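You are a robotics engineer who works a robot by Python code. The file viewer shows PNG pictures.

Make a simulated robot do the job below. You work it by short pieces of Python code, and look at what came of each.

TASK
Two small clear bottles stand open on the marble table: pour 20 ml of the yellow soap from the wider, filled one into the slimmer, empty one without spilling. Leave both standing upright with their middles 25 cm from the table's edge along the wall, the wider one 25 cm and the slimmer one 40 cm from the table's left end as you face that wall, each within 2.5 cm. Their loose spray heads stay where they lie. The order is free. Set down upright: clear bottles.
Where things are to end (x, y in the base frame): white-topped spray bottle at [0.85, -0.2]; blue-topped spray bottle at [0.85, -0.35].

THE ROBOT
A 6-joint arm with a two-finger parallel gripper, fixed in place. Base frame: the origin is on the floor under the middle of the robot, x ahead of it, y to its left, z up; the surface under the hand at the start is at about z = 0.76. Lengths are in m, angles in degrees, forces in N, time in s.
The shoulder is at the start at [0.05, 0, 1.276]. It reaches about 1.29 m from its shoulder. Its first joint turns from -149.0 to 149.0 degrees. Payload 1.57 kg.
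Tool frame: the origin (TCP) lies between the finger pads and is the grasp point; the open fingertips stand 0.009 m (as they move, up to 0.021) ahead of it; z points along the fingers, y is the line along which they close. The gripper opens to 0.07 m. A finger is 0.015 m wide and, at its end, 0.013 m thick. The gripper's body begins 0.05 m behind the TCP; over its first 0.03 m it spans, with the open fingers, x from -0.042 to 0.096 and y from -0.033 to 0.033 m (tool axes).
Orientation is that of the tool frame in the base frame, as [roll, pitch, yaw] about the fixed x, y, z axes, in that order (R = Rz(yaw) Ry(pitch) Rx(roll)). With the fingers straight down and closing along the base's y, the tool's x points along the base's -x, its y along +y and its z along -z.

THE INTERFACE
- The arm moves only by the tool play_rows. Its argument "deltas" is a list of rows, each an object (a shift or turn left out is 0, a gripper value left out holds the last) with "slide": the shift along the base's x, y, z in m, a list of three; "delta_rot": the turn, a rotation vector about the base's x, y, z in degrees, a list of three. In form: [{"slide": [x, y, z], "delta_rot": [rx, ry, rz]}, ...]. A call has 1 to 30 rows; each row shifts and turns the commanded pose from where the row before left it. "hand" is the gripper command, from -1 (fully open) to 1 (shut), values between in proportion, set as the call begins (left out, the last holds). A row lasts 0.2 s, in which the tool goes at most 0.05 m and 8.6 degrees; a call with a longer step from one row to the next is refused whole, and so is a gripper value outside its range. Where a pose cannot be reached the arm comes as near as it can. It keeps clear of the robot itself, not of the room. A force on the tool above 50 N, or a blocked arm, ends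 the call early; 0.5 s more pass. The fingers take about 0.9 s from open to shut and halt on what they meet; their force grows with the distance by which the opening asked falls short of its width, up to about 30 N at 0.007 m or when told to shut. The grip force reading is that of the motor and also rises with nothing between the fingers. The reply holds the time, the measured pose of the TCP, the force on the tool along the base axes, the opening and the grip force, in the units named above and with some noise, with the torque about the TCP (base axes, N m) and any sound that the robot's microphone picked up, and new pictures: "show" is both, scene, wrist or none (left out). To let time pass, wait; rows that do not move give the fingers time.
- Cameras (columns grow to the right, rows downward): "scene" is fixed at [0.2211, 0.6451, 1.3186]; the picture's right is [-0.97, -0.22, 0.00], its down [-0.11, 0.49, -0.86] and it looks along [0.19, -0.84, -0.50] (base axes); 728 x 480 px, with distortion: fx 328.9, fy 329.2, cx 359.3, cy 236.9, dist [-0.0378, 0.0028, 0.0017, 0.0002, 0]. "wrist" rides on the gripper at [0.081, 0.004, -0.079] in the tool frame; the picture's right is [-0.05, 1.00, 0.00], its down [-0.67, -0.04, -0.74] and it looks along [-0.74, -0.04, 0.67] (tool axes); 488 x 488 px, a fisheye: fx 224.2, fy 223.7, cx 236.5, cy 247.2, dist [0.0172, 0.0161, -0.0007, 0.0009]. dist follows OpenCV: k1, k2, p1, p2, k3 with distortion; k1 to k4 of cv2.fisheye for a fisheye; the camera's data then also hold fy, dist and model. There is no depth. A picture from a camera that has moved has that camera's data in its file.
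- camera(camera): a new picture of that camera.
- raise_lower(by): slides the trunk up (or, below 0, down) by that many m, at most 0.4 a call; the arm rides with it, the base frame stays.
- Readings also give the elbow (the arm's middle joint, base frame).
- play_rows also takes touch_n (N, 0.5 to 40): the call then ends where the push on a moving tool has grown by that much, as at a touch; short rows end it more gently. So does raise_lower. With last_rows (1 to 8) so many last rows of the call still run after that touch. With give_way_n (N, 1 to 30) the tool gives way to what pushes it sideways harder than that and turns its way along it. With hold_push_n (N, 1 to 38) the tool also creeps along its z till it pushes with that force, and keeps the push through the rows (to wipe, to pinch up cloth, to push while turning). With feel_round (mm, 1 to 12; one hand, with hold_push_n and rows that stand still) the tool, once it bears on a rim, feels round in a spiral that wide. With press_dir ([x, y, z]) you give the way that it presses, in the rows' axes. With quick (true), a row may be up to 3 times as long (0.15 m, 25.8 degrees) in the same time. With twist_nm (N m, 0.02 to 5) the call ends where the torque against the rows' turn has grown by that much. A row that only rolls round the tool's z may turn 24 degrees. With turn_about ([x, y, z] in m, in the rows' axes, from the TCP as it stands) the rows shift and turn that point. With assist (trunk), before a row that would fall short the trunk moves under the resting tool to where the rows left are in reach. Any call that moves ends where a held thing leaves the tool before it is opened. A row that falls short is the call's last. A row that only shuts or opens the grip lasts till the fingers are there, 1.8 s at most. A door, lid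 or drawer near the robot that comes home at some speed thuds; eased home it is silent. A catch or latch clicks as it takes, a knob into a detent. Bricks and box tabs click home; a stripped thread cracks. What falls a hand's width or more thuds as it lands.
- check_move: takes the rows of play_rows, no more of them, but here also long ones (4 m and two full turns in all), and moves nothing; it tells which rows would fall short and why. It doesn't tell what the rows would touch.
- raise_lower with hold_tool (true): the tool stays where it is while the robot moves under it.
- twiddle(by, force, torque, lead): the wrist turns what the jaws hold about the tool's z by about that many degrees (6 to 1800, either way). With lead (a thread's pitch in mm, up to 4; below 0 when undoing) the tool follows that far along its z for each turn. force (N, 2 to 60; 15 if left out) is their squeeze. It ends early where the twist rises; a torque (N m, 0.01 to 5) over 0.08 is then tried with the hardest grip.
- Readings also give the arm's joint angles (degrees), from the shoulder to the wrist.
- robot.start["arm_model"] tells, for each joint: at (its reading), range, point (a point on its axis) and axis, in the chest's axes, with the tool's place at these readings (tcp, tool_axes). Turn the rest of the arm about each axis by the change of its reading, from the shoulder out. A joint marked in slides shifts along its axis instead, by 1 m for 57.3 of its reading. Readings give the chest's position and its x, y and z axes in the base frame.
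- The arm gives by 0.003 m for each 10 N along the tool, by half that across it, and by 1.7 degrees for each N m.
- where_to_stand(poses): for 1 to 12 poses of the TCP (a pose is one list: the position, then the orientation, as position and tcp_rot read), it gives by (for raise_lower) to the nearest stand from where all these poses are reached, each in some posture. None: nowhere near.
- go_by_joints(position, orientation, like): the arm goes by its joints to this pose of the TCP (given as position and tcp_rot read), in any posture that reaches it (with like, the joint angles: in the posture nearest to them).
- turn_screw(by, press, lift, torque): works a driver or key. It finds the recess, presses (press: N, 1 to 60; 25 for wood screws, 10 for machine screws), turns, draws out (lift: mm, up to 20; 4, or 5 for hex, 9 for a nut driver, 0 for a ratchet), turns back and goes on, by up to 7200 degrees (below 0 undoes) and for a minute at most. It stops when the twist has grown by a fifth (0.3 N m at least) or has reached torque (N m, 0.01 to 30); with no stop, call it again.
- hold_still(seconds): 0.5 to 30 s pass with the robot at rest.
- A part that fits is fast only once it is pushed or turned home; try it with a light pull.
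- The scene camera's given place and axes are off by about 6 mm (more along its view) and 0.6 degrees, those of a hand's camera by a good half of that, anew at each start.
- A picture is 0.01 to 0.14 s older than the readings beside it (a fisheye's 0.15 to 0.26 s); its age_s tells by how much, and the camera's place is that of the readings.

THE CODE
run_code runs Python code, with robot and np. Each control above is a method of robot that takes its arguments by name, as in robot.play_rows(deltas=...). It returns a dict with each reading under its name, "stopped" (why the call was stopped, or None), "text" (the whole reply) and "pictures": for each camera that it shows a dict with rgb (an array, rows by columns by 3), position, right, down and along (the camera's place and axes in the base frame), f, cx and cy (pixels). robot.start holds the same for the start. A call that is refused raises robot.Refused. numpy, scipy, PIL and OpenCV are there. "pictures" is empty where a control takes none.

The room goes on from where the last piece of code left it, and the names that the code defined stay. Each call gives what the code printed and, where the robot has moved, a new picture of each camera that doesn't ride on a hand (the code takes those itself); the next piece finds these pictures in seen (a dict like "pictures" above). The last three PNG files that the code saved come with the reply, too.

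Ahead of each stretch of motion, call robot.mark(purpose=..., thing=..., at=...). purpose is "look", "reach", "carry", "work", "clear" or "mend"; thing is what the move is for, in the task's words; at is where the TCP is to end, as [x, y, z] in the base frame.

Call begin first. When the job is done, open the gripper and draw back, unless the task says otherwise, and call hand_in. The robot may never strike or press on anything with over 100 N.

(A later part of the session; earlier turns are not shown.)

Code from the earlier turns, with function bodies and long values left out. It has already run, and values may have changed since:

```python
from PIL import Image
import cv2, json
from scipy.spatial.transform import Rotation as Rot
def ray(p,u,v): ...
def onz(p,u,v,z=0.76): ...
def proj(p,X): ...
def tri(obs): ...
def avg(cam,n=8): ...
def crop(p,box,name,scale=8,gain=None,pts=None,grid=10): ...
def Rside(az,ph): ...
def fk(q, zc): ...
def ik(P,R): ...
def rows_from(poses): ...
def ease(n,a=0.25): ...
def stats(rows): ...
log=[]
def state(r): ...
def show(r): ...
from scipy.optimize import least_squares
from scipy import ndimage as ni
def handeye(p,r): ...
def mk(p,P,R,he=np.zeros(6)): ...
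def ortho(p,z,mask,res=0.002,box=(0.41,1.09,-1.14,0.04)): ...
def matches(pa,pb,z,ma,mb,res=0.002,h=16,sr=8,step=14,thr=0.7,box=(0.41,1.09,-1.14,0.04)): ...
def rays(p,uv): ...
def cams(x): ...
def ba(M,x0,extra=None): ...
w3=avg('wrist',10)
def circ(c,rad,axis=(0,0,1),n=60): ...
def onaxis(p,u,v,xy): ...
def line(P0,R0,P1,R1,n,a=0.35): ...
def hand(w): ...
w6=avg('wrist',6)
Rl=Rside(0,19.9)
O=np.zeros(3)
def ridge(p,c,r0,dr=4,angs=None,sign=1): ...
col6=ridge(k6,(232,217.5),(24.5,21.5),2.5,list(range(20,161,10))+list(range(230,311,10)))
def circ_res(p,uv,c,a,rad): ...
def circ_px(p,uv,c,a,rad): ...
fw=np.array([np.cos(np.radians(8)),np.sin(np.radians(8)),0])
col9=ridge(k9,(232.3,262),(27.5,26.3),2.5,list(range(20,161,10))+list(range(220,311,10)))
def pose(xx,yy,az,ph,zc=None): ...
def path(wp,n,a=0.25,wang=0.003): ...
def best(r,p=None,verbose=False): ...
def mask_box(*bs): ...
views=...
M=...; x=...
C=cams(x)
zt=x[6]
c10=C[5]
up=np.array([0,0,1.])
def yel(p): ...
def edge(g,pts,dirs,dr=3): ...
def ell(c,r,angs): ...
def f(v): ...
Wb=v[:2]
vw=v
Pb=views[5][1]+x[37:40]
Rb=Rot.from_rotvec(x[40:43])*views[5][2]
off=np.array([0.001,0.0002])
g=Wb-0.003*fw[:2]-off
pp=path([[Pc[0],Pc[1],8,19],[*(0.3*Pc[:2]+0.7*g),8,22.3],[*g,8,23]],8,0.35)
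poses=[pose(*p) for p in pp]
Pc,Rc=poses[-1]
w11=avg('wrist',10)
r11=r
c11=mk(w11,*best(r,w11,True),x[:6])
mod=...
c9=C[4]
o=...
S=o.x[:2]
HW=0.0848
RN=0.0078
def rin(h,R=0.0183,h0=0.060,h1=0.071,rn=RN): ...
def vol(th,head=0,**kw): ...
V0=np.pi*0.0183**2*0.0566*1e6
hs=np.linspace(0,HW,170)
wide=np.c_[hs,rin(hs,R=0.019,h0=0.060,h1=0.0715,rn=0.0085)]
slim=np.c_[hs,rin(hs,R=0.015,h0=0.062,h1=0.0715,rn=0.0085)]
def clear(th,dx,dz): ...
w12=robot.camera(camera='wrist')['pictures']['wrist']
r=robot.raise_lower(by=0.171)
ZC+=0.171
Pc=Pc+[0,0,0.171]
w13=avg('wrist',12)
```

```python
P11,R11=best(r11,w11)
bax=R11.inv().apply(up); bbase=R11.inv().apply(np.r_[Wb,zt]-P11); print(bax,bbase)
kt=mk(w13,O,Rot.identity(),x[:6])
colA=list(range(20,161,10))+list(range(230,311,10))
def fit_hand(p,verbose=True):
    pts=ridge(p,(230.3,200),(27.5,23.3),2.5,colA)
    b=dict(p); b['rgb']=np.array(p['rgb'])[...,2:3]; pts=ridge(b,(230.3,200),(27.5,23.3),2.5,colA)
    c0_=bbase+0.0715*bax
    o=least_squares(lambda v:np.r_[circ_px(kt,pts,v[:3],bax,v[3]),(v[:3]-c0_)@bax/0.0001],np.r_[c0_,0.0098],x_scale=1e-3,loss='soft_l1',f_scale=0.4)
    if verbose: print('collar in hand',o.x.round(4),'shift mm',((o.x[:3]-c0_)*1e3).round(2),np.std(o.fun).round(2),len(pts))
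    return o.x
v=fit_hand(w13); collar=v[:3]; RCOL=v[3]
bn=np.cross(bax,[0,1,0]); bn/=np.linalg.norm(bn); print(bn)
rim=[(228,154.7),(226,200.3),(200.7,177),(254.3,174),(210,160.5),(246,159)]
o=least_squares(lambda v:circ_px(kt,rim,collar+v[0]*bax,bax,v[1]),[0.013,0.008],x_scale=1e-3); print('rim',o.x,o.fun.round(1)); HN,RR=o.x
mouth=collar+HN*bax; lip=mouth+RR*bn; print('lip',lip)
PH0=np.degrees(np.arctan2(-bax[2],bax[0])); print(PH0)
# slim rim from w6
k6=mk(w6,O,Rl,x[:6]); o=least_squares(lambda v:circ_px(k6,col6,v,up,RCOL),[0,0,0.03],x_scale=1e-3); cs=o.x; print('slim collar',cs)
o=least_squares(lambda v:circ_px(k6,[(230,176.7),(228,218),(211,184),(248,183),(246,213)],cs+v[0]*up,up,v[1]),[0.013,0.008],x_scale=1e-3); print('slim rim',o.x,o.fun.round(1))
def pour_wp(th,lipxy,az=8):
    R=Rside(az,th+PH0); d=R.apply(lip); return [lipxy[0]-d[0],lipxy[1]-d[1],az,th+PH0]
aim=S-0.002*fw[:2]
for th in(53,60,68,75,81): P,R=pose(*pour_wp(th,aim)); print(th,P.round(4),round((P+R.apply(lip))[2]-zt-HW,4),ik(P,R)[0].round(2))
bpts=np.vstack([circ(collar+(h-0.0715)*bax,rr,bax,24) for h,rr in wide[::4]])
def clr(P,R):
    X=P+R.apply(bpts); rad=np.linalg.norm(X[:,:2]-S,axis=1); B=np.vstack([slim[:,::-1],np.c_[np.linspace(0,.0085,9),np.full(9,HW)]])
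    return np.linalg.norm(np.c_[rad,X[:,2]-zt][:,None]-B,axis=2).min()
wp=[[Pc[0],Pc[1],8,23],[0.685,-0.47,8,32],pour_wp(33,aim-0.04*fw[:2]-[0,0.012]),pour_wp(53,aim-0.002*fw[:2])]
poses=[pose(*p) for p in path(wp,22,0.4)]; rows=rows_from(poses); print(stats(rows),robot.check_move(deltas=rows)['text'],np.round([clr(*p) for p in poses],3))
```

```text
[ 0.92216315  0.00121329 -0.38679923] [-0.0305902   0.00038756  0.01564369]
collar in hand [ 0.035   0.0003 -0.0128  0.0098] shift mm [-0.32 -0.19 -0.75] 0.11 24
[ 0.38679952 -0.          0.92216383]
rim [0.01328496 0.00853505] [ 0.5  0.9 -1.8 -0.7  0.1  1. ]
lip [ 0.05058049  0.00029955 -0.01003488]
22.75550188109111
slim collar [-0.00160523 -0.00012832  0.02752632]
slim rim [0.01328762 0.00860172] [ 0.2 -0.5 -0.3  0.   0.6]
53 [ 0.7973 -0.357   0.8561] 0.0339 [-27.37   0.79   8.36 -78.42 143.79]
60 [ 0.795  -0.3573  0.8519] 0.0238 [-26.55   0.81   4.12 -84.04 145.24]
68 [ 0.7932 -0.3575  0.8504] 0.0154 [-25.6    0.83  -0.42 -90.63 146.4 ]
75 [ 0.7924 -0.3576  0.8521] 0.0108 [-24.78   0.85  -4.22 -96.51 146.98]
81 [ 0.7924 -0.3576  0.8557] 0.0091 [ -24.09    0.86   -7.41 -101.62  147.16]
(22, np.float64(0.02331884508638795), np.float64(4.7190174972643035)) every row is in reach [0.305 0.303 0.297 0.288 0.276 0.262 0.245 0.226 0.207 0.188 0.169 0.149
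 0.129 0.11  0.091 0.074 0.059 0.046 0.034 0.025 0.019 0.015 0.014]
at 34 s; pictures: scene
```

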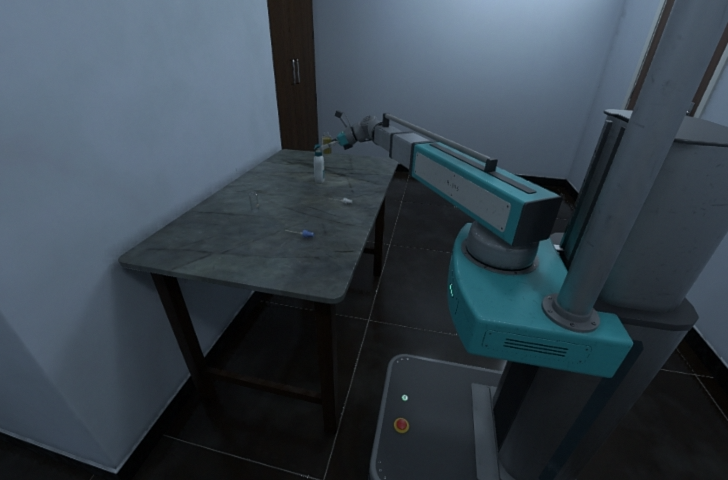

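```python
wp[-1]=pour_wp(52,aim-0.002*fw[:2])
poses=[pose(*p) for p in path(wp,22,0.4)]; rows=rows_from(poses)
robot.mark(purpose='carry',thing='wider bottle filled with yellow soap',at=[float(v) for v in poses[-1][0]])
r=robot.play_rows(deltas=rows); show(r); Pc,Rc=poses[-1]; r14=r; TH=52; AIM=aim-0.002*fw[:2]
w14=avg('wrist',12)
P14,R14=best(r,w14,True); print(P14-Pc,(R14*Rc.inv()).as_rotvec(degrees=True))
c14=mk(w14,P14,R14,x[:6]); fit_hand(w14)
def smod(S): return np.vstack([circ([*S,zt],.015),circ([*S,zt+.0715],RCOL),circ([*S,zt+HW],RR)])
crop(w14,(0,0,488,488),'a.png',2,gain=1.6,grid=40)
crop(c14,(170,70,300,240),'b.png',6,pts=proj(c14,smod(S)))
crop(c14,(170,70,300,240),'c.png',6)
```

```text
t: 39.2
position: [0.7957, -0.3568, 0.8572]
tcp_rot: [179.7, -15.3, 8.0]
wrist_force: [-0.5, 1.5, -1.0]
moment: [0.01, 0.01, -0.04]
gripper_width: 0.0363
finger_force: 17.1
joint angles: [27.5, 0.0, 8.8, 8.8, 8.8, -77.4, 143.6]
elbow: [0.6582, -0.3164, 1.0364]
joints allow a turn about the tool's z of: [20.0, -310.0]
trunk travel left (down, up): [-0.532, 0.438]
chest position: [0.0006, 0.0003, 1.0364]
chest axes: [[1.0, 0.0, -0.0002], [0.0, 1.0, 0.0], [0.0002, 0.0, 1.0]]
[[ 0.7957 -0.3568  0.8572]
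 [ 0.7971 -0.3576  0.857 ]
 [ 0.7972 -0.3579  0.8573]] [array([-0.06, -0.  ,  0.01]), array([-0.04, -0.03, -0.03]), array([0.1 , 0.03, 0.02])]
[ 0.00094322 -0.00023082  0.00021734] [-0.2213376  -0.09226412 -0.08449797]
collar in hand [ 0.035   0.0003 -0.0127  0.0099] shift mm [-0.31 -0.18 -0.73] 0.3 24
at 39 s; pictures: scene, a.png, b.png, c.png
```

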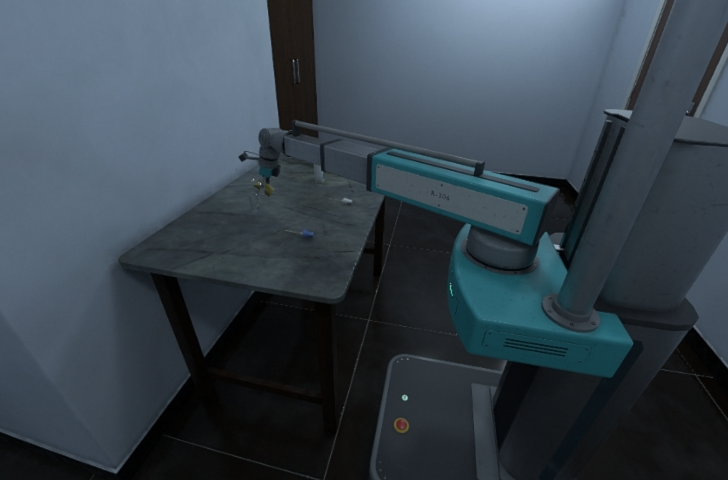

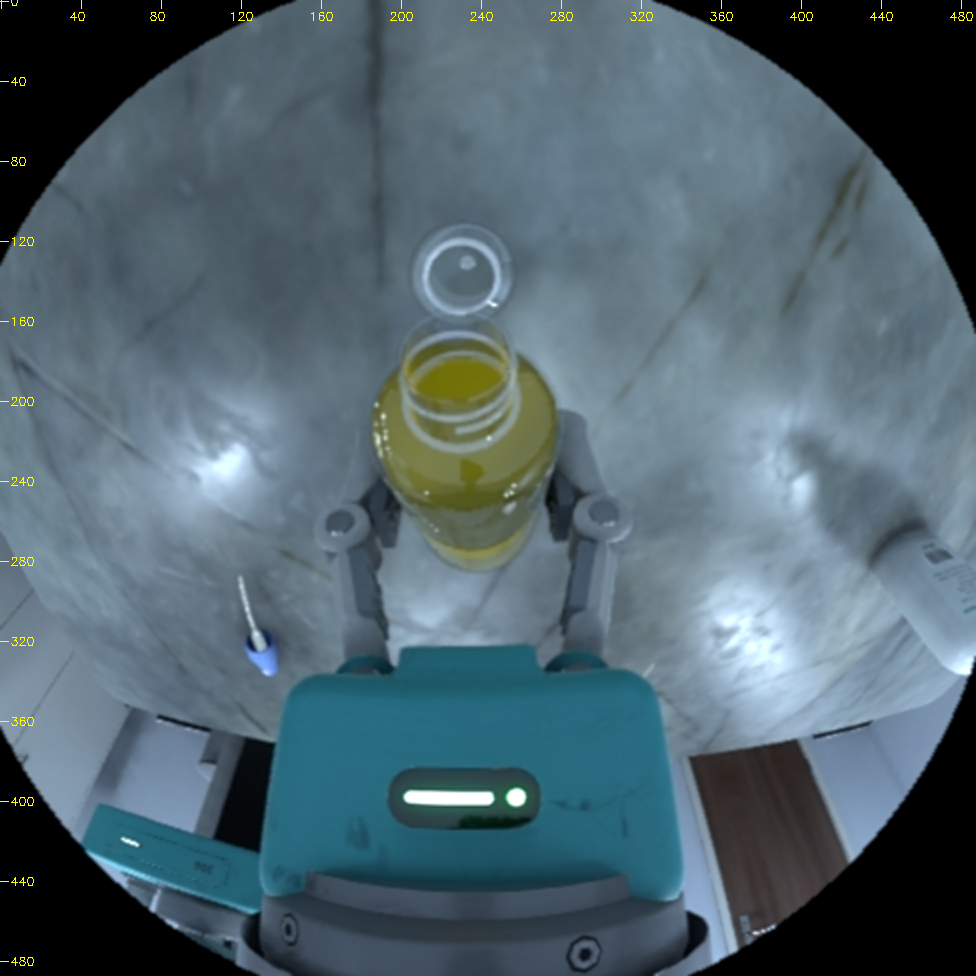

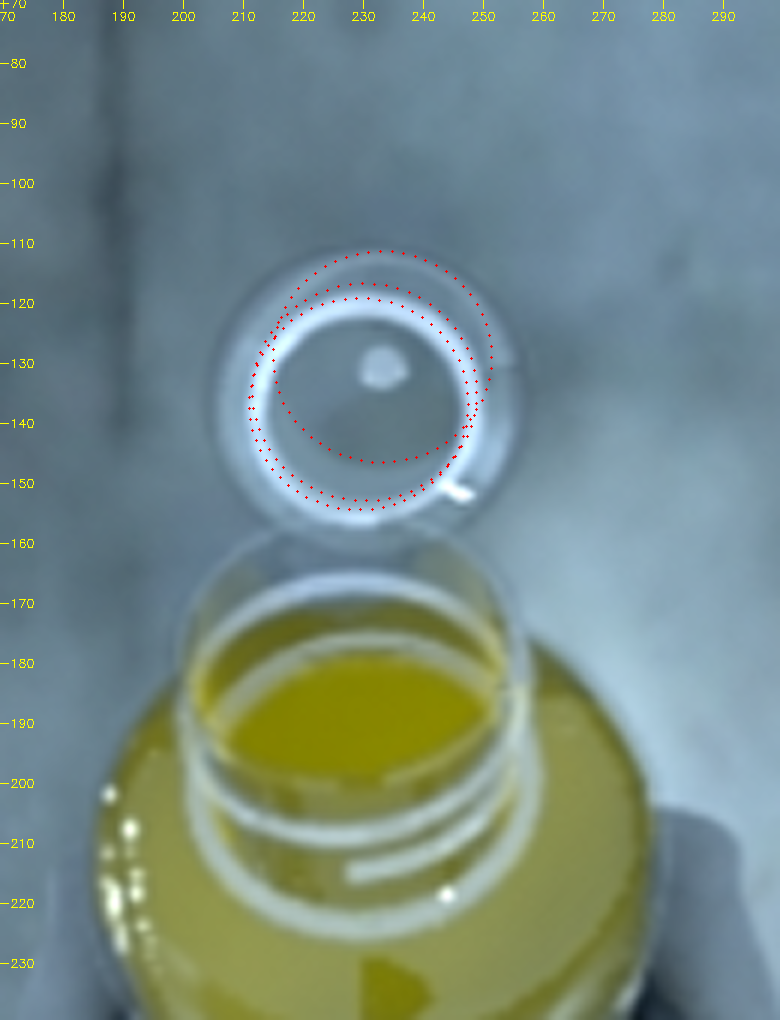

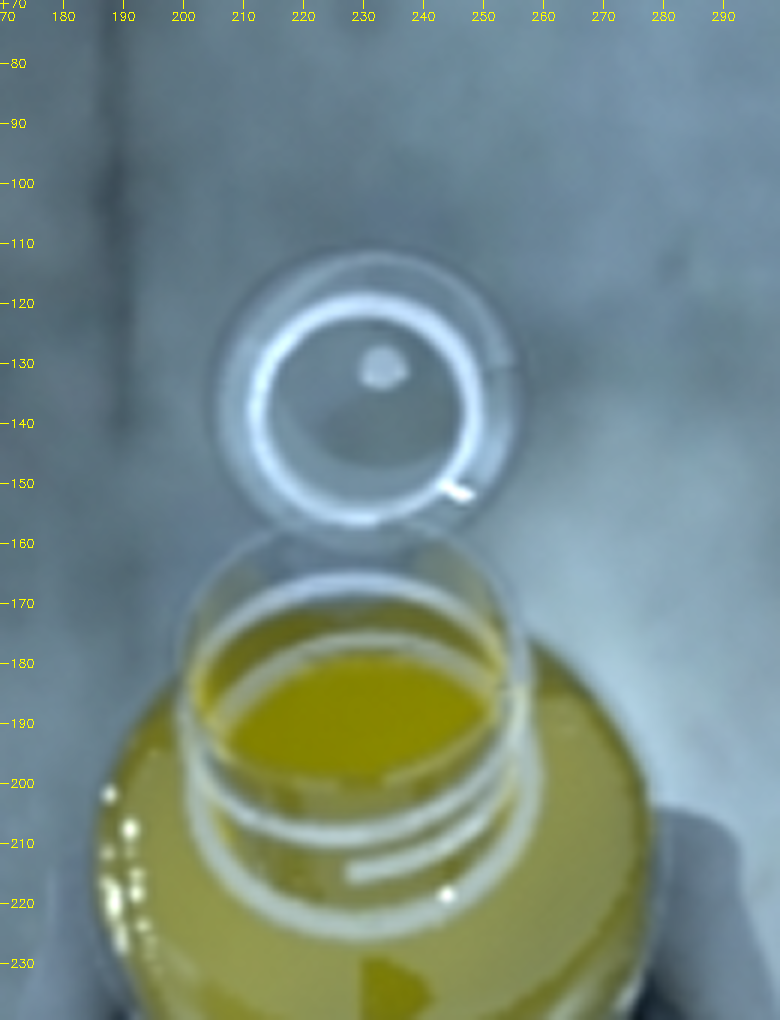

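```python
from scipy.optimize import brentq
G=ni.gaussian_filter(w14['rgb'].mean(2),0.6)
ring=ridge(w14,(230.3,137.3),(18.3,17.8),3,list(range(90,360,10))+[0,10,20])
def f(v): return np.r_[circ_px(c14,ring,np.r_[v[:2],v[2]+0.074],up,0.0096)*.5,(proj(c14,np.r_[v[:2],v[2]+.001])[0]-[233.2,130.6])*3]
o=least_squares(f,[*S,zt],x_scale=1e-3); print(o.x,(o.x-[*S,zt])*1e3,np.std(o.fun))
print('base dot',(onz(c14,233.2,130.6,zt+.001)[:2]-S)*1e3)
print('lip rel',((P14+R14.apply(lip))-[*S,zt+HW])*1e3)
for h in(0.002,0.003,0.004,0.005): print(h,proj(kt,collar+h*bax+0.008*bn))
hd=brentq(lambda h:vol(52,h)-V0,-0.02,0.01); print('head',hd,'front from lip',-hd/np.cos(np.radians(52)))
views2=views+[(w14,P14,R14,mask_box((150,105,320,335),(110,280,145,342),(425,255,488,345)))]
_v=views; views=views2; x2=np.r_[x,np.zeros(6)]; C2=cams(x2); M2=dict(M)
for i in range(6):
    kw=dict(res=0.0012,box=(0.6,1.09,-0.8,-0.05)) if i>=2 else {}
    M2[(i,6)]=matches(C2[i],C2[6],x2[6],views[i][3],views[6][3],**kw); print(len(M2[(i,6)]),end=' ')
x2=ba(M2,x2); print((x2[7:].reshape(-1,6)*[1e3,1e3,1e3,57,57,57]).round(2))
```

```text
[ 0.84386905 -0.35059906  0.75684722] [-1.55912771 -0.1011388  -2.74955682] 0.1911074585545038
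base dot [-1.20881965 -0.12351945]
lip rel [-3.04584591 -0.76609902 35.80022227]
0.002 [[229.33805554 177.14944055]]
0.003 [[229.13076538 175.48901241]]
0.004 [[228.91931276 173.79569041]]
0.005 [[228.70359358 172.06866769]]
head -0.009502241010578224 front from lip 0.015434197836647078
72 6 87 23 67 76 he mm [ 1.77  1.08 -0.14] [0.5  0.44 0.63] deg [-0.01  0.21  0.06] z 0.7603 0.0006 rms 0.3946168779358836
[[-0.26  0.01 -0.29  0.1  -0.07  0.03]
 [-0.8  -0.93 -1.18 -0.55  0.2   0.25]
 [ 0.58  0.58  1.11  0.11 -0.02 -0.05]
 [ 0.67  0.15 -0.76  0.06 -0.   -0.  ]
 [ 0.33  0.38  0.03  0.15  0.03 -0.01]
 [-0.45 -0.27  0.32  0.24 -0.27 -0.11]
 [-0.06  0.07  0.76  0.05 -0.02 -0.06]]
at 39 s; pictures: none, as the robot has not moved
```

```python
views=_v
lf=np.array([-fw[1],fw[0]])
def tilt(th,aim_,n,a=0.3,extra=0,**kw):
    global TH,AIM,Pc,Rc
    poses=[pose(*pour_wp(TH+(th-TH)*t,AIM+(aim_-AIM)*t)) for t in ease(n,a)]
    r=robot.play_rows(deltas=rows_from(poses)+[{}]*extra,**kw); log.append(r)
    TH,AIM=th,np.array(aim_); Pc,Rc=poses[-1]
    print('t',r['t'],r['position'],r['tcp_rot'],r['wrist_force'],r['gripper_width'],r['stopped'])
    return r
A1=S-0.0055*fw[:2]+0.0003*lf
robot.mark(purpose='work',thing='pour yellow soap from the wider bottle into the slimmer one',at=[float(v) for v in pose(*pour_wp(80,A1))[0]])
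r=tilt(66,A1,9,0.35)
w15=avg('wrist',8); P15,R15=best(r,w15); c15=mk(w15,P15,R15,x[:6]); fit_hand(w15)
print('tilt',np.degrees(np.arccos(R15.apply(bax)[2])),'lip rel',((P15+R15.apply(lip))-[*S,zt+HW])*1e3)
crop(c15,(180,60,290,230),'b.png',6,pts=proj(c15,smod(S)))
crop(c15,(180,60,290,230),'c.png',6)
```

```text
t 41.4 [0.7921, -0.3574, 0.851] [179.9, -1.3, 7.9] [0.6, -0.8, -0.2] 0.0363 None
collar in hand [ 0.035   0.0003 -0.0127  0.0099] shift mm [-0.3  -0.15 -0.71] 0.81 24
tilt 65.93644882919756 lip rel [-3.68071402 -0.58325098 18.05695984]
at 43 s; pictures: scene, b.png, c.png
```

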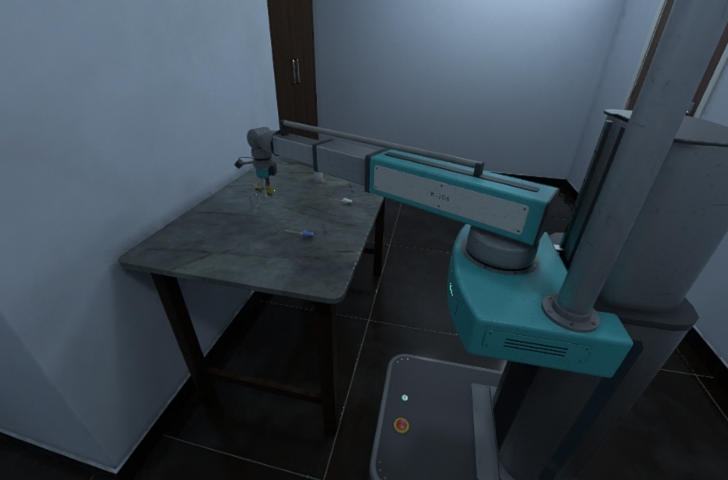

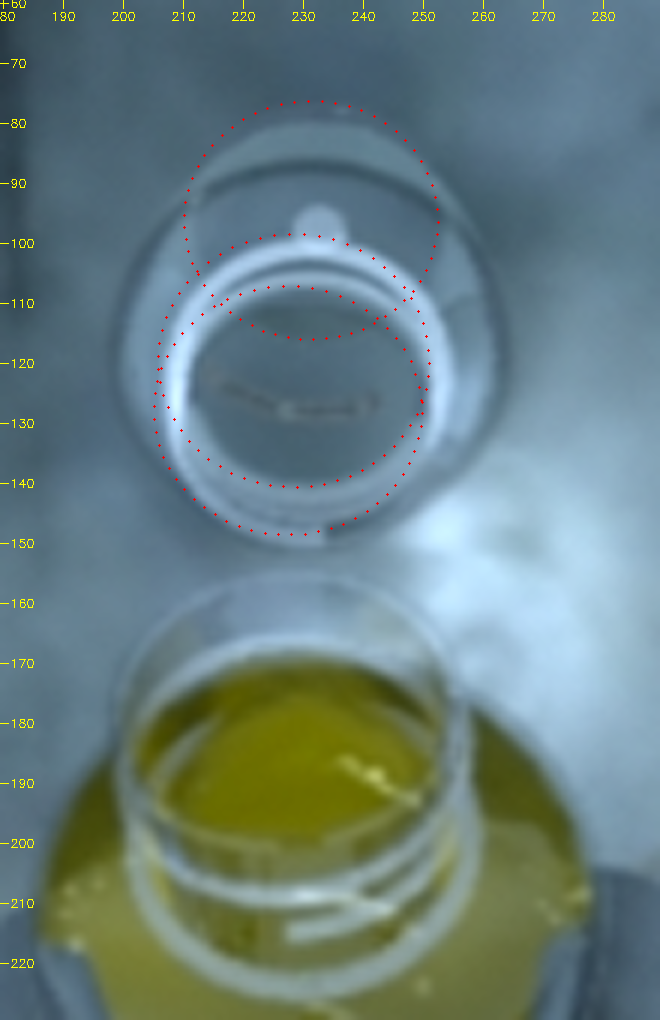

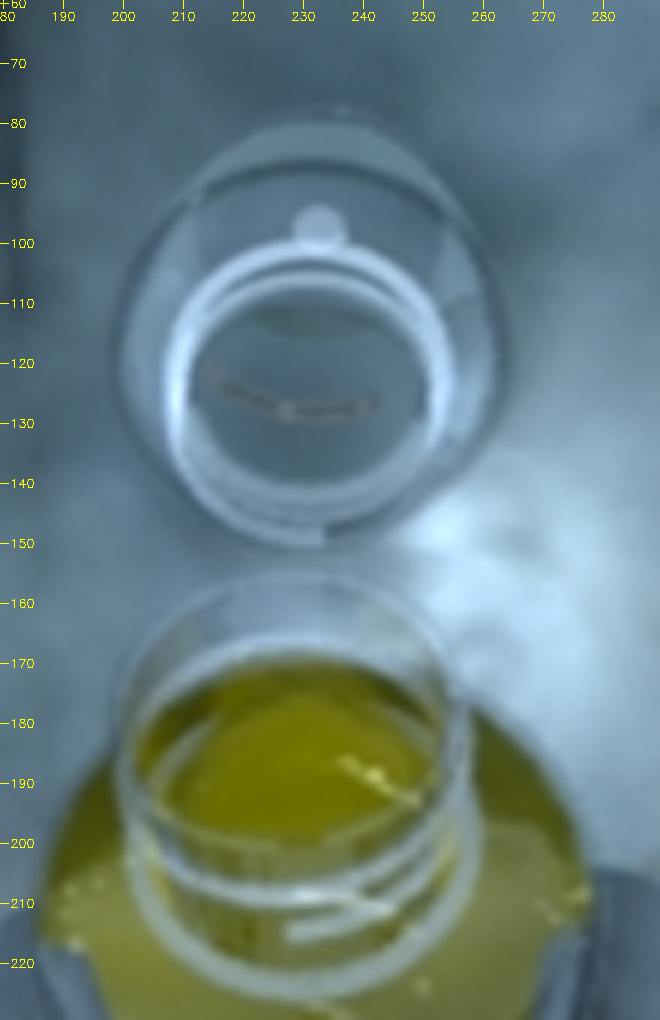

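```python
def strip(ps,name,box=(185,30,280,215),sc_=3,gain=1.7):
    ims=[cv2.resize(np.clip(np.array(p['rgb'],float)[box[1]:box[3],box[0]:box[2]]*gain,0,255).astype(np.uint8),None,fx=sc_,fy=sc_,interpolation=cv2.INTER_CUBIC) for p in ps]
    Image.fromarray(np.hstack(ims)).save(name)
def snap(): return robot.camera(camera='wrist')['pictures']['wrist']
A2=S-0.006*fw[:2]+0.0*lf
r=tilt(73,A2,9,0.3,show='wrist'); r16=r
ps=[r['pictures']['wrist']]+[snap() for _ in range(3)]
strip(ps,'a.png',sc_=4)
P16,R16=best(r,ps[0]); print('tilt',np.degrees(np.arccos(R16.apply(bax)[2])),'lip rel',((P16+R16.apply(lip))-[*S,zt+HW])*1e3)
```

```text
t 47.4 [0.7901, -0.3585, 0.8516] [179.8, 5.5, 7.8] [-0.8, -0.5, -0.6] 0.0363 None
tilt 72.68067132189135 lip rel [-3.85834845 -0.8286225  12.34050987]
at 48 s; pictures: scene, a.png
```

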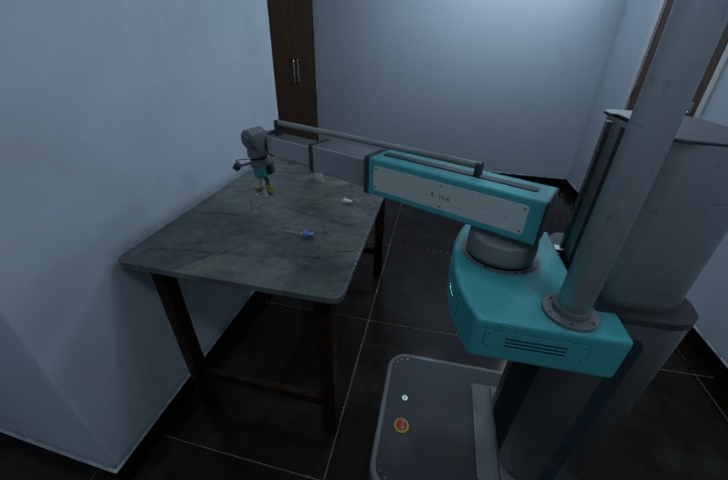

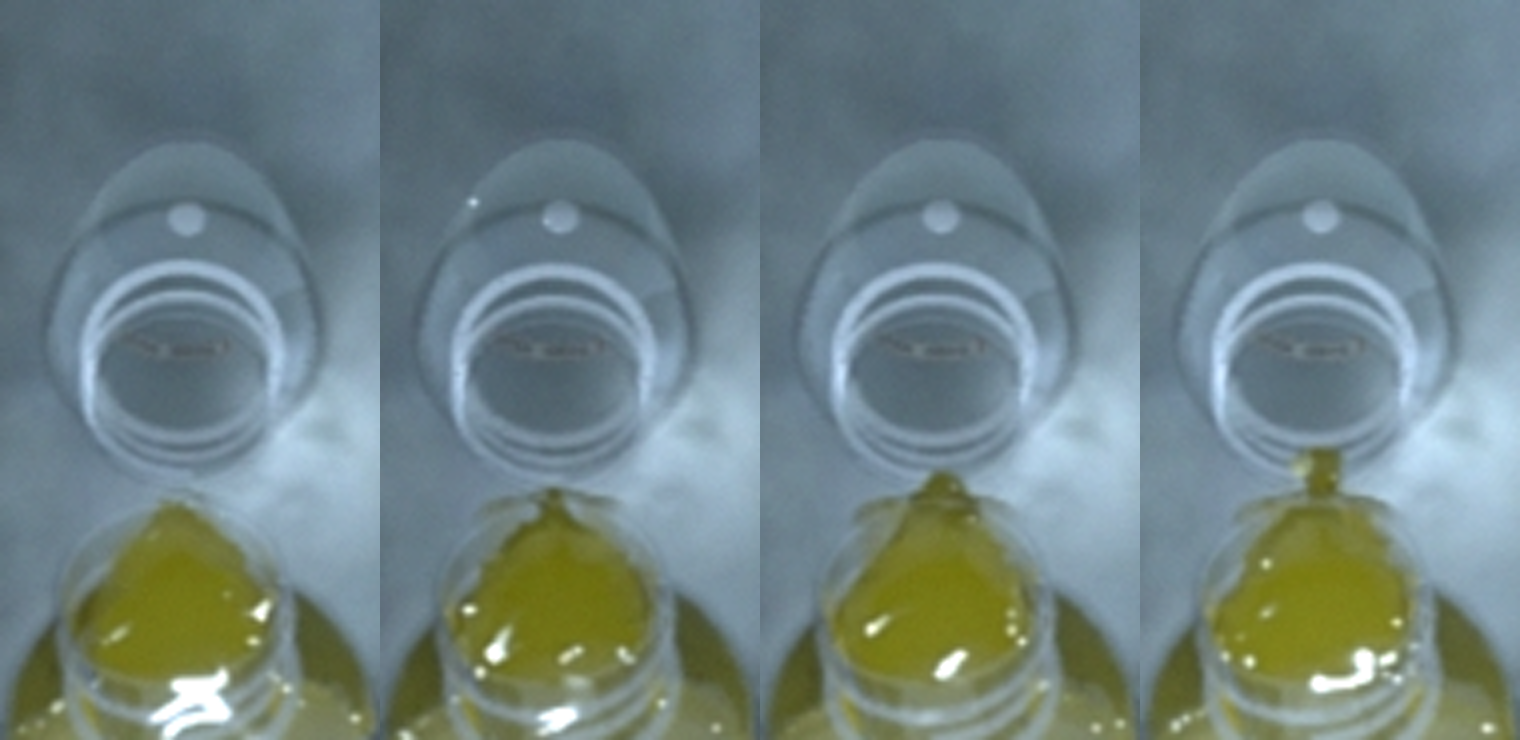

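```python
ps=[snap() for _ in range(4)]
strip(ps,'a.png',sc_=4)
```

```text
at 51 s; pictures: a.png
```

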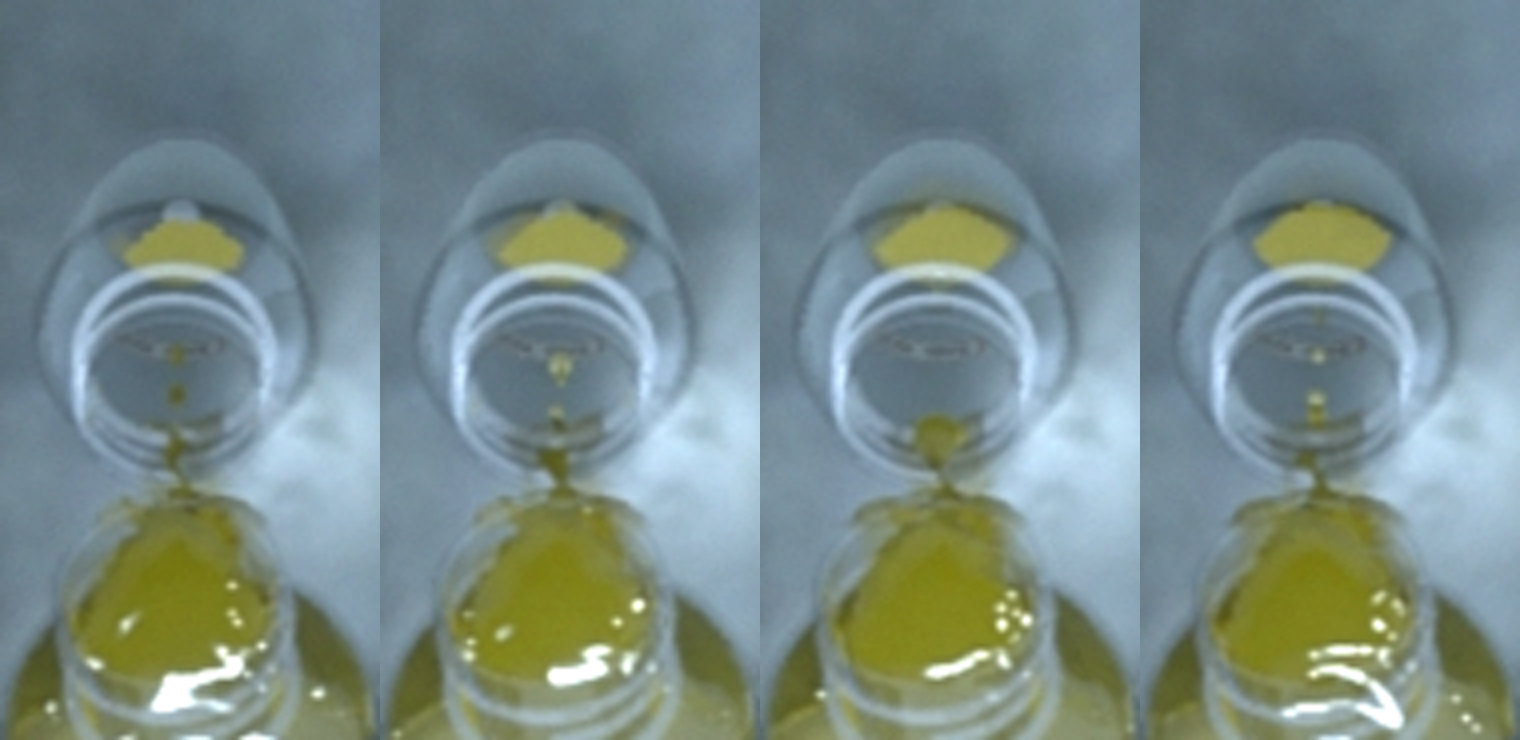

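```python
A3=S-0.004*fw[:2]-0.0002*lf
r=tilt(76.5,A3,6,0.3,show='wrist'); r17=r
ps=[r['pictures']['wrist']]+[snap() for _ in range(3)]
strip(ps,'a.png',sc_=4)
P16,R16=best(r,ps[0]); print('tilt',np.degrees(np.arccos(R16.apply(bax)[2])),'lip rel',((P16+R16.apply(lip))-[*S,zt+HW])*1e3)
```

```text
t 55.3 [0.7924, -0.3572, 0.8534] [179.9, 9.0, 8.0] [0.1, -0.1, -1.9] 0.0363 None
tilt 76.21909898593957 lip rel [-1.90561742  0.05355228 11.20533512]
at 56 s; pictures: scene, a.png
```

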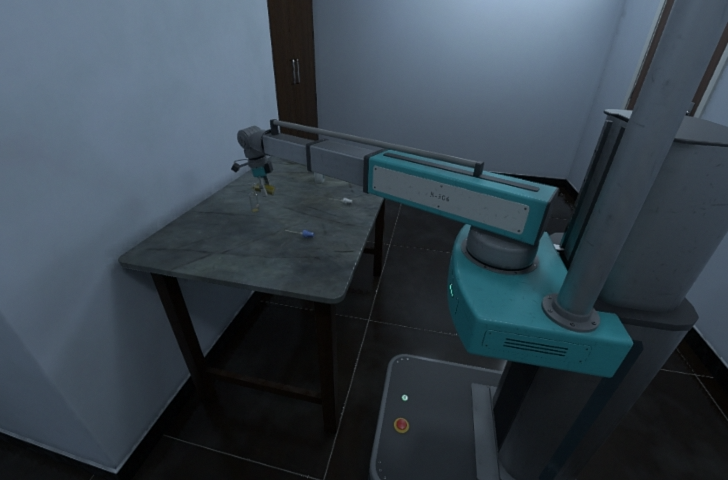

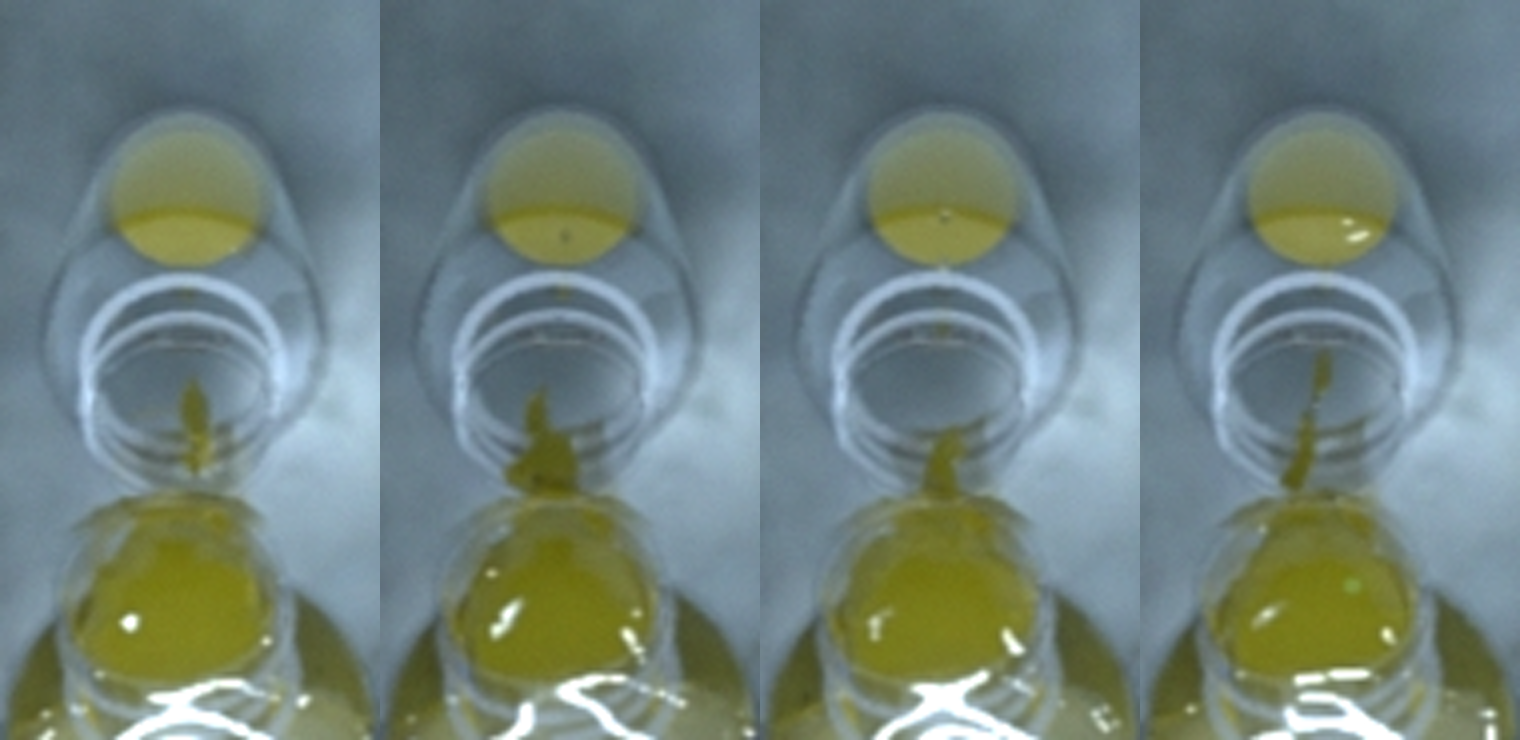

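```python
def samp(g,uv): return ni.map_coordinates(g,[uv[:,1],uv[:,0]],order=1)
def arc(c,rad,a0,a1,n=30):
    t=np.radians(np.linspace(a0,a1,n)+8); return np.array(c)+rad*np.c_[np.cos(t),np.sin(t),0*t]
RL=0.0143
def level(p,r,name=None,rls=(0.0135,0.0138,0.0141,0.0144,0.0147)):
    P,R=best(r,p); c=mk(p,P,R,x[:6]); B=ni.gaussian_filter(np.array(p['rgb'],float)[...,2],0.8)
    gx=np.arange(-0.004,0.0021,0.0002); gy=np.arange(-0.003,0.0021,0.0002); D=np.array([[a,b,0] for a in gx for b in gy])
    A=arc([*S,zt+0.0715],RCOL,-75,75)
    sc_=samp(B,proj(c,(D[:,None]+A).reshape(-1,3))).reshape(len(D),-1).mean(1); Sx=S+D[sc_.argmax(),:2]
    Y=ni.gaussian_filter(yel(p),0.7); res=[]
    H=np.arange(0.001,0.05,0.00025)
    for rl in rls:
        Hh=H[:,None,None]*up
        a=samp(Y,proj(c,(arc([*Sx,zt],rl-0.0005,75,285,40)+Hh).reshape(-1,3)))-samp(Y,proj(c,(arc([*Sx,zt],rl+0.0005,75,285,40)+Hh).reshape(-1,3)))
        a=a.reshape(len(H),-1).mean(1); res.append((a.max(),rl,H[a.argmax()]))
    _,rl,h=max(res); lp=P+R.apply(lip)
    print('tilt %.1f level %.1f mm r %.1f vol %.1f'%(np.degrees(np.arccos(R.apply(bax)[2])),h*1e3,rl*1e3,np.pi*RL**2*(h-0.001)*1e6),'lip rel',((lp-[*Sx,zt+HW])*1e3).round(1),'dS',((Sx-S)*1e3).round(1))
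    if name:
        crop(c,(185,30,280,205),name,6,gain=1.7,pts=proj(c,np.vstack([circ([*Sx,zt+h],rl,n=40),circ([*Sx,zt+HW],RR,n=30),arc([*Sx,zt+.001],rl,-90,90,15),[[*Sx,zt+HW]],[lp-[0,0,k] for k in np.arange(0,lp[2]-zt-h,0.005)]])))
    return h
ps=[snap() for _ in range(4)]; strip(ps,'a.png',sc_=4)
level(ps[-1],r17,'b.png')
```

```text
tilt 76.2 level 1.8 mm r 13.5 vol 0.5 lip rel [-0.7  0.2 11.2] dS [-1.2 -0.2]
at 59 s; pictures: a.png, b.png
```

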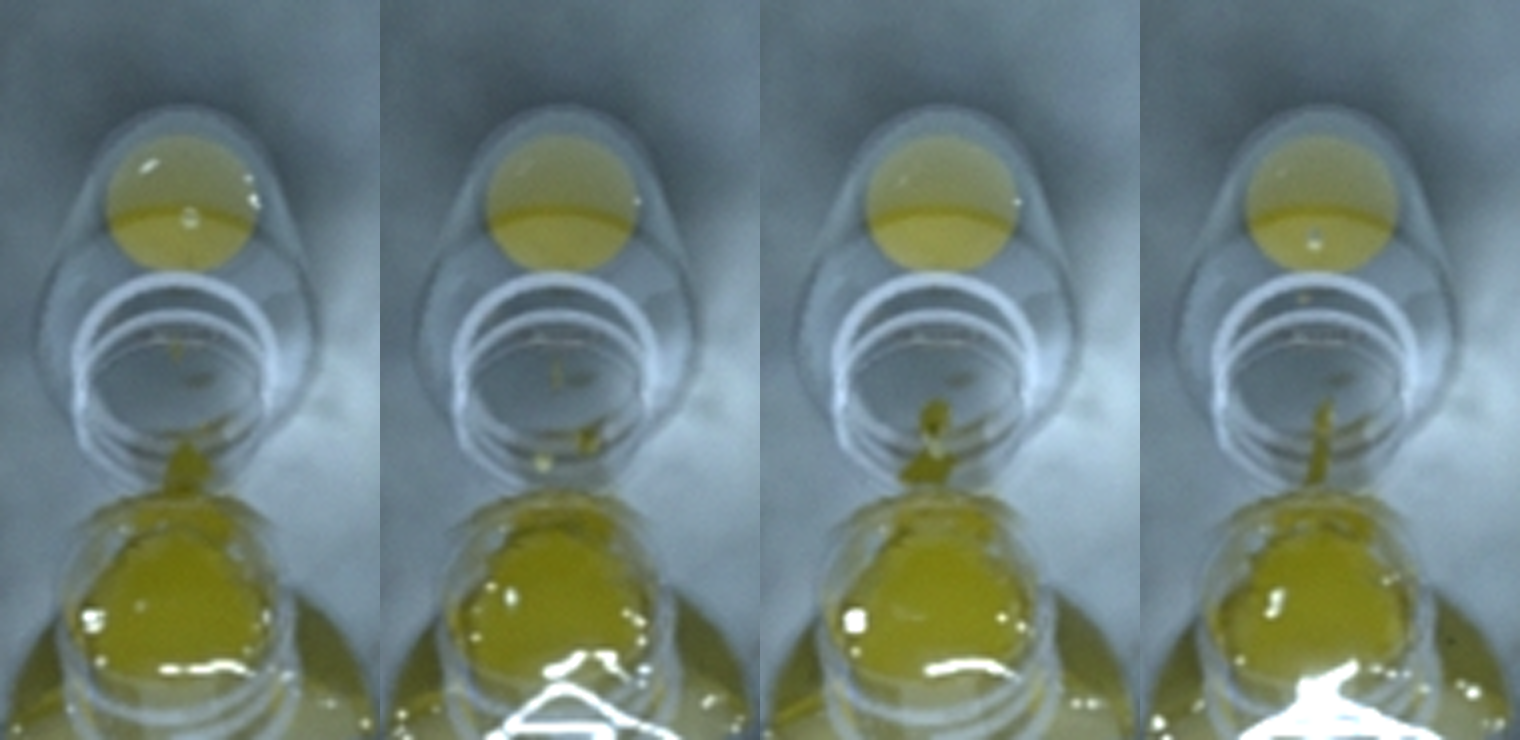

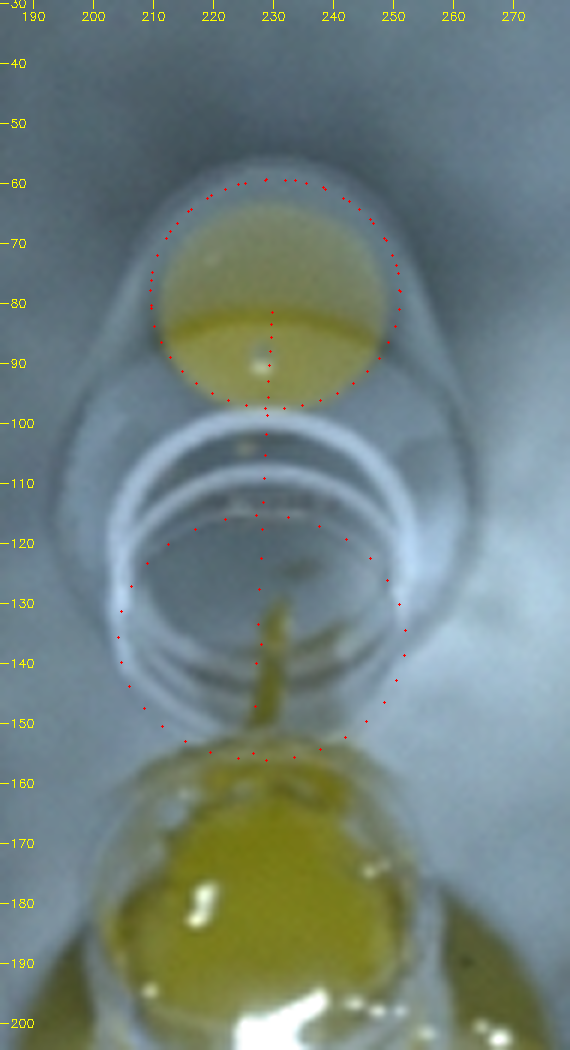

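```python
def level(p,r,name=None,rls=np.arange(0.0112,0.0149,0.0002)):
    P,R=best(r,p); c=mk(p,P,R,x[:6]); B=ni.gaussian_filter(np.array(p['rgb'],float)[...,2],0.8)
    gx=np.arange(-0.004,0.0021,0.0002); gy=np.arange(-0.003,0.0021,0.0002); D=np.array([[a,b,0] for a in gx for b in gy])
    A=arc([*S,zt+0.0715],RCOL,-75,75)
    sc_=samp(B,proj(c,(D[:,None]+A).reshape(-1,3))).reshape(len(D),-1).mean(1); Sx=S+D[sc_.argmax(),:2]
    Y=ni.gaussian_filter(yel(p),0.7); res=[]
    H=np.arange(0.001,0.06,0.00025)
    for rl in rls:
        Hh=H[:,None,None]*up
        a=samp(Y,proj(c,(arc([*Sx,zt],rl-0.0005,0,354,60)+Hh).reshape(-1,3)))-samp(Y,proj(c,(arc([*Sx,zt],rl+0.0005,0,354,60)+Hh).reshape(-1,3)))
        a=a.reshape(len(H),-1).mean(1); res.append((a.max(),rl,H[a.argmax()]))
    _,rl,h=max(res); lp=P+R.apply(lip)
    print('tilt %.1f level %.1f mm r %.1f vol %.1f'%(np.degrees(np.arccos(R.apply(bax)[2])),h*1e3,rl*1e3,np.pi*rl**2*(h-0.002)*1e6),'lip rel',((lp-[*Sx,zt+HW])*1e3).round(1),'dS',((Sx-S)*1e3).round(1))
    if name:
        crop(c,(175,30,290,295),name,5,gain=1.7,pts=proj(c,np.vstack([circ([*Sx,zt+h],rl,n=40),circ([*Sx,zt+HW],RR,n=30),arc([*Sx,zt],.015,-90,90,15),[[*Sx,zt+HW]]])))
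    return h
A4=S-0.002*fw[:2]-0.0003*lf
r=tilt(79,A4,6,0.3,show='wrist'); r18=r
ps=[r['pictures']['wrist']]+[snap() for _ in range(3)]
strip(ps,'a.png',sc_=4); level(ps[-1],r,'b.png')
crop(w3,(205,125,258,175),'c.png',16,grid=5)
```

```text
t 62.9 [0.7953, -0.3564, 0.8546] [179.7, 11.5, 8.0] [-0.3, 0.3, 1.0] 0.0363 None
tilt 78.7 level 11.2 mm r 11.8 vol 4.0 lip rel [1.6 0.5 9.4] dS [-0.4 -0.6]
at 64 s; pictures: scene, a.png, b.png, c.png
```

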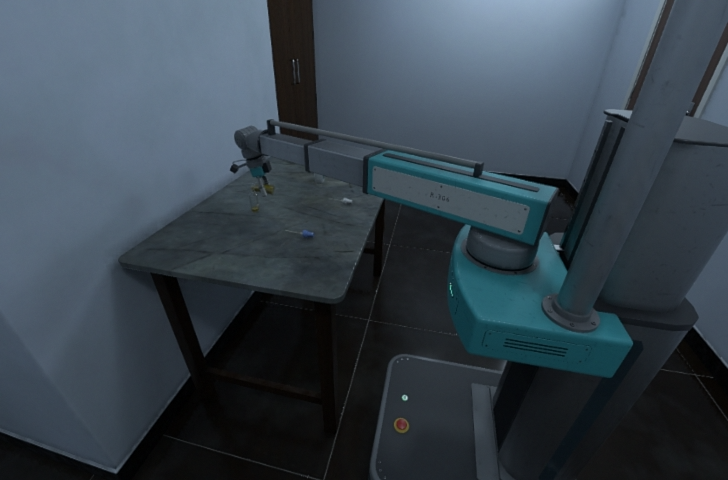

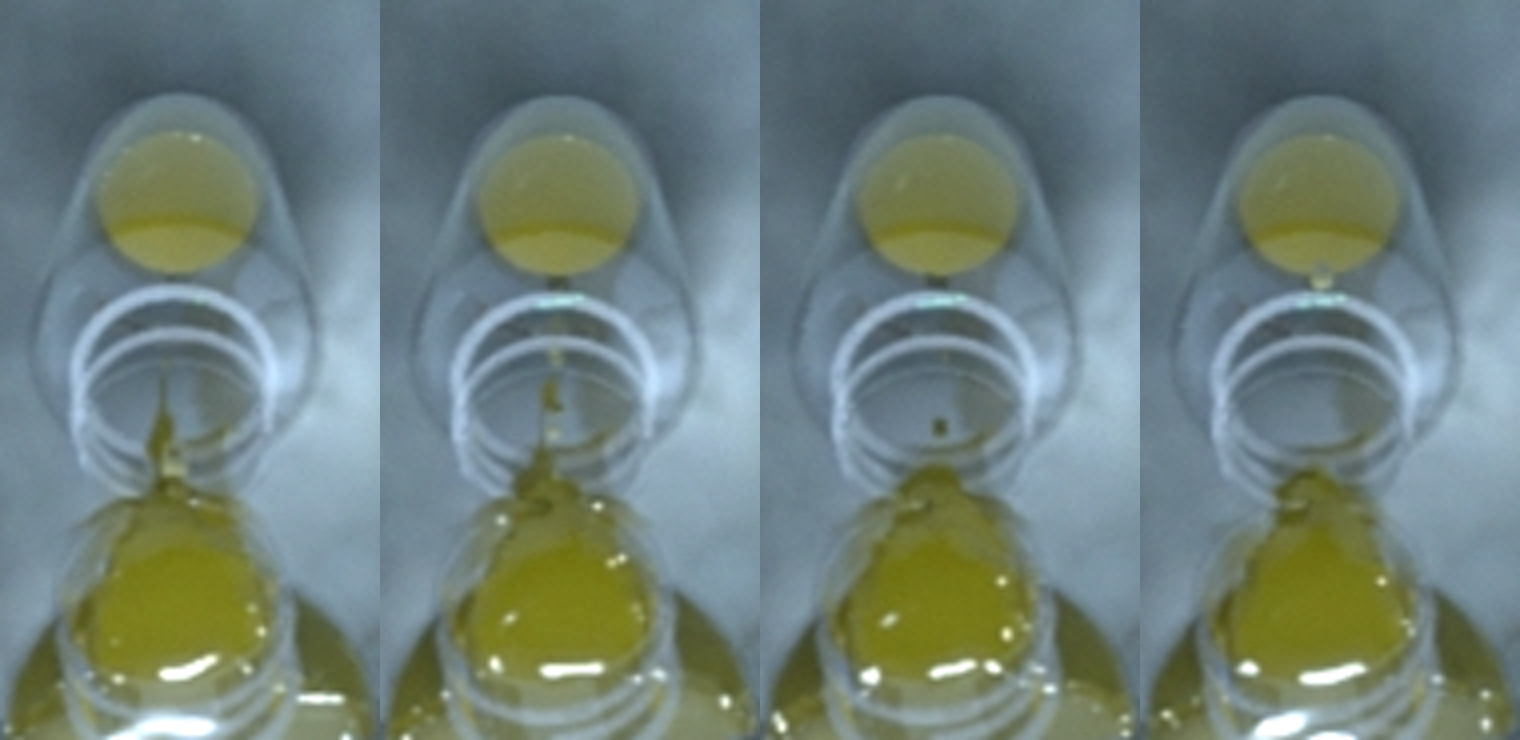

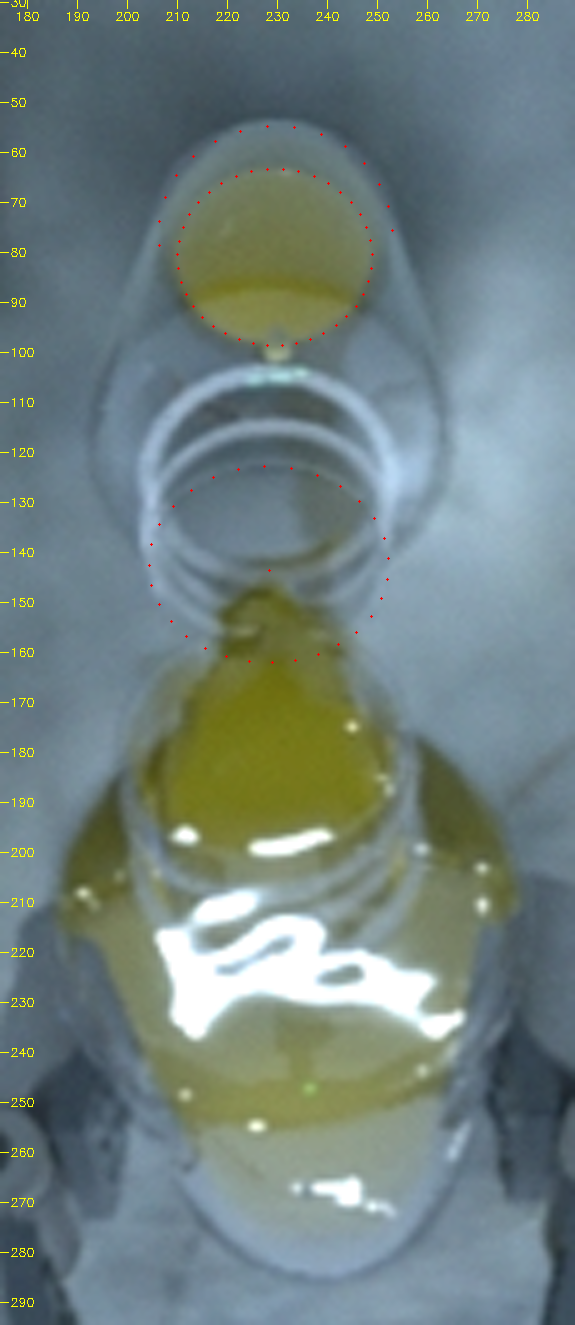

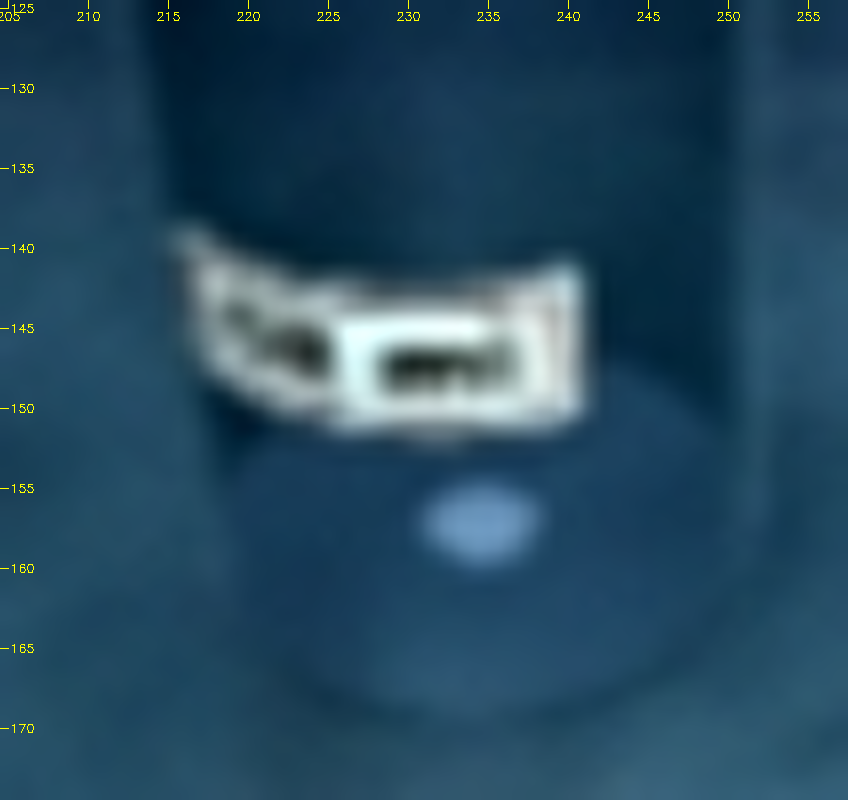

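```python
p=snap(); level(p,r18,'b.png'); sc=avg('scene',4)
crop(p,(120,20,350,330),'a.png',4,gain=1.7,grid=20)
crop(sc,(240,175,285,220),'c.png',20,gain=2.0,grid=5)
```

```text
tilt 78.7 level 13.0 mm r 11.8 vol 4.8 lip rel [1.5 0.5 9.4] dS [-0.4 -0.6]
at 67 s; pictures: b.png, a.png, c.png
```

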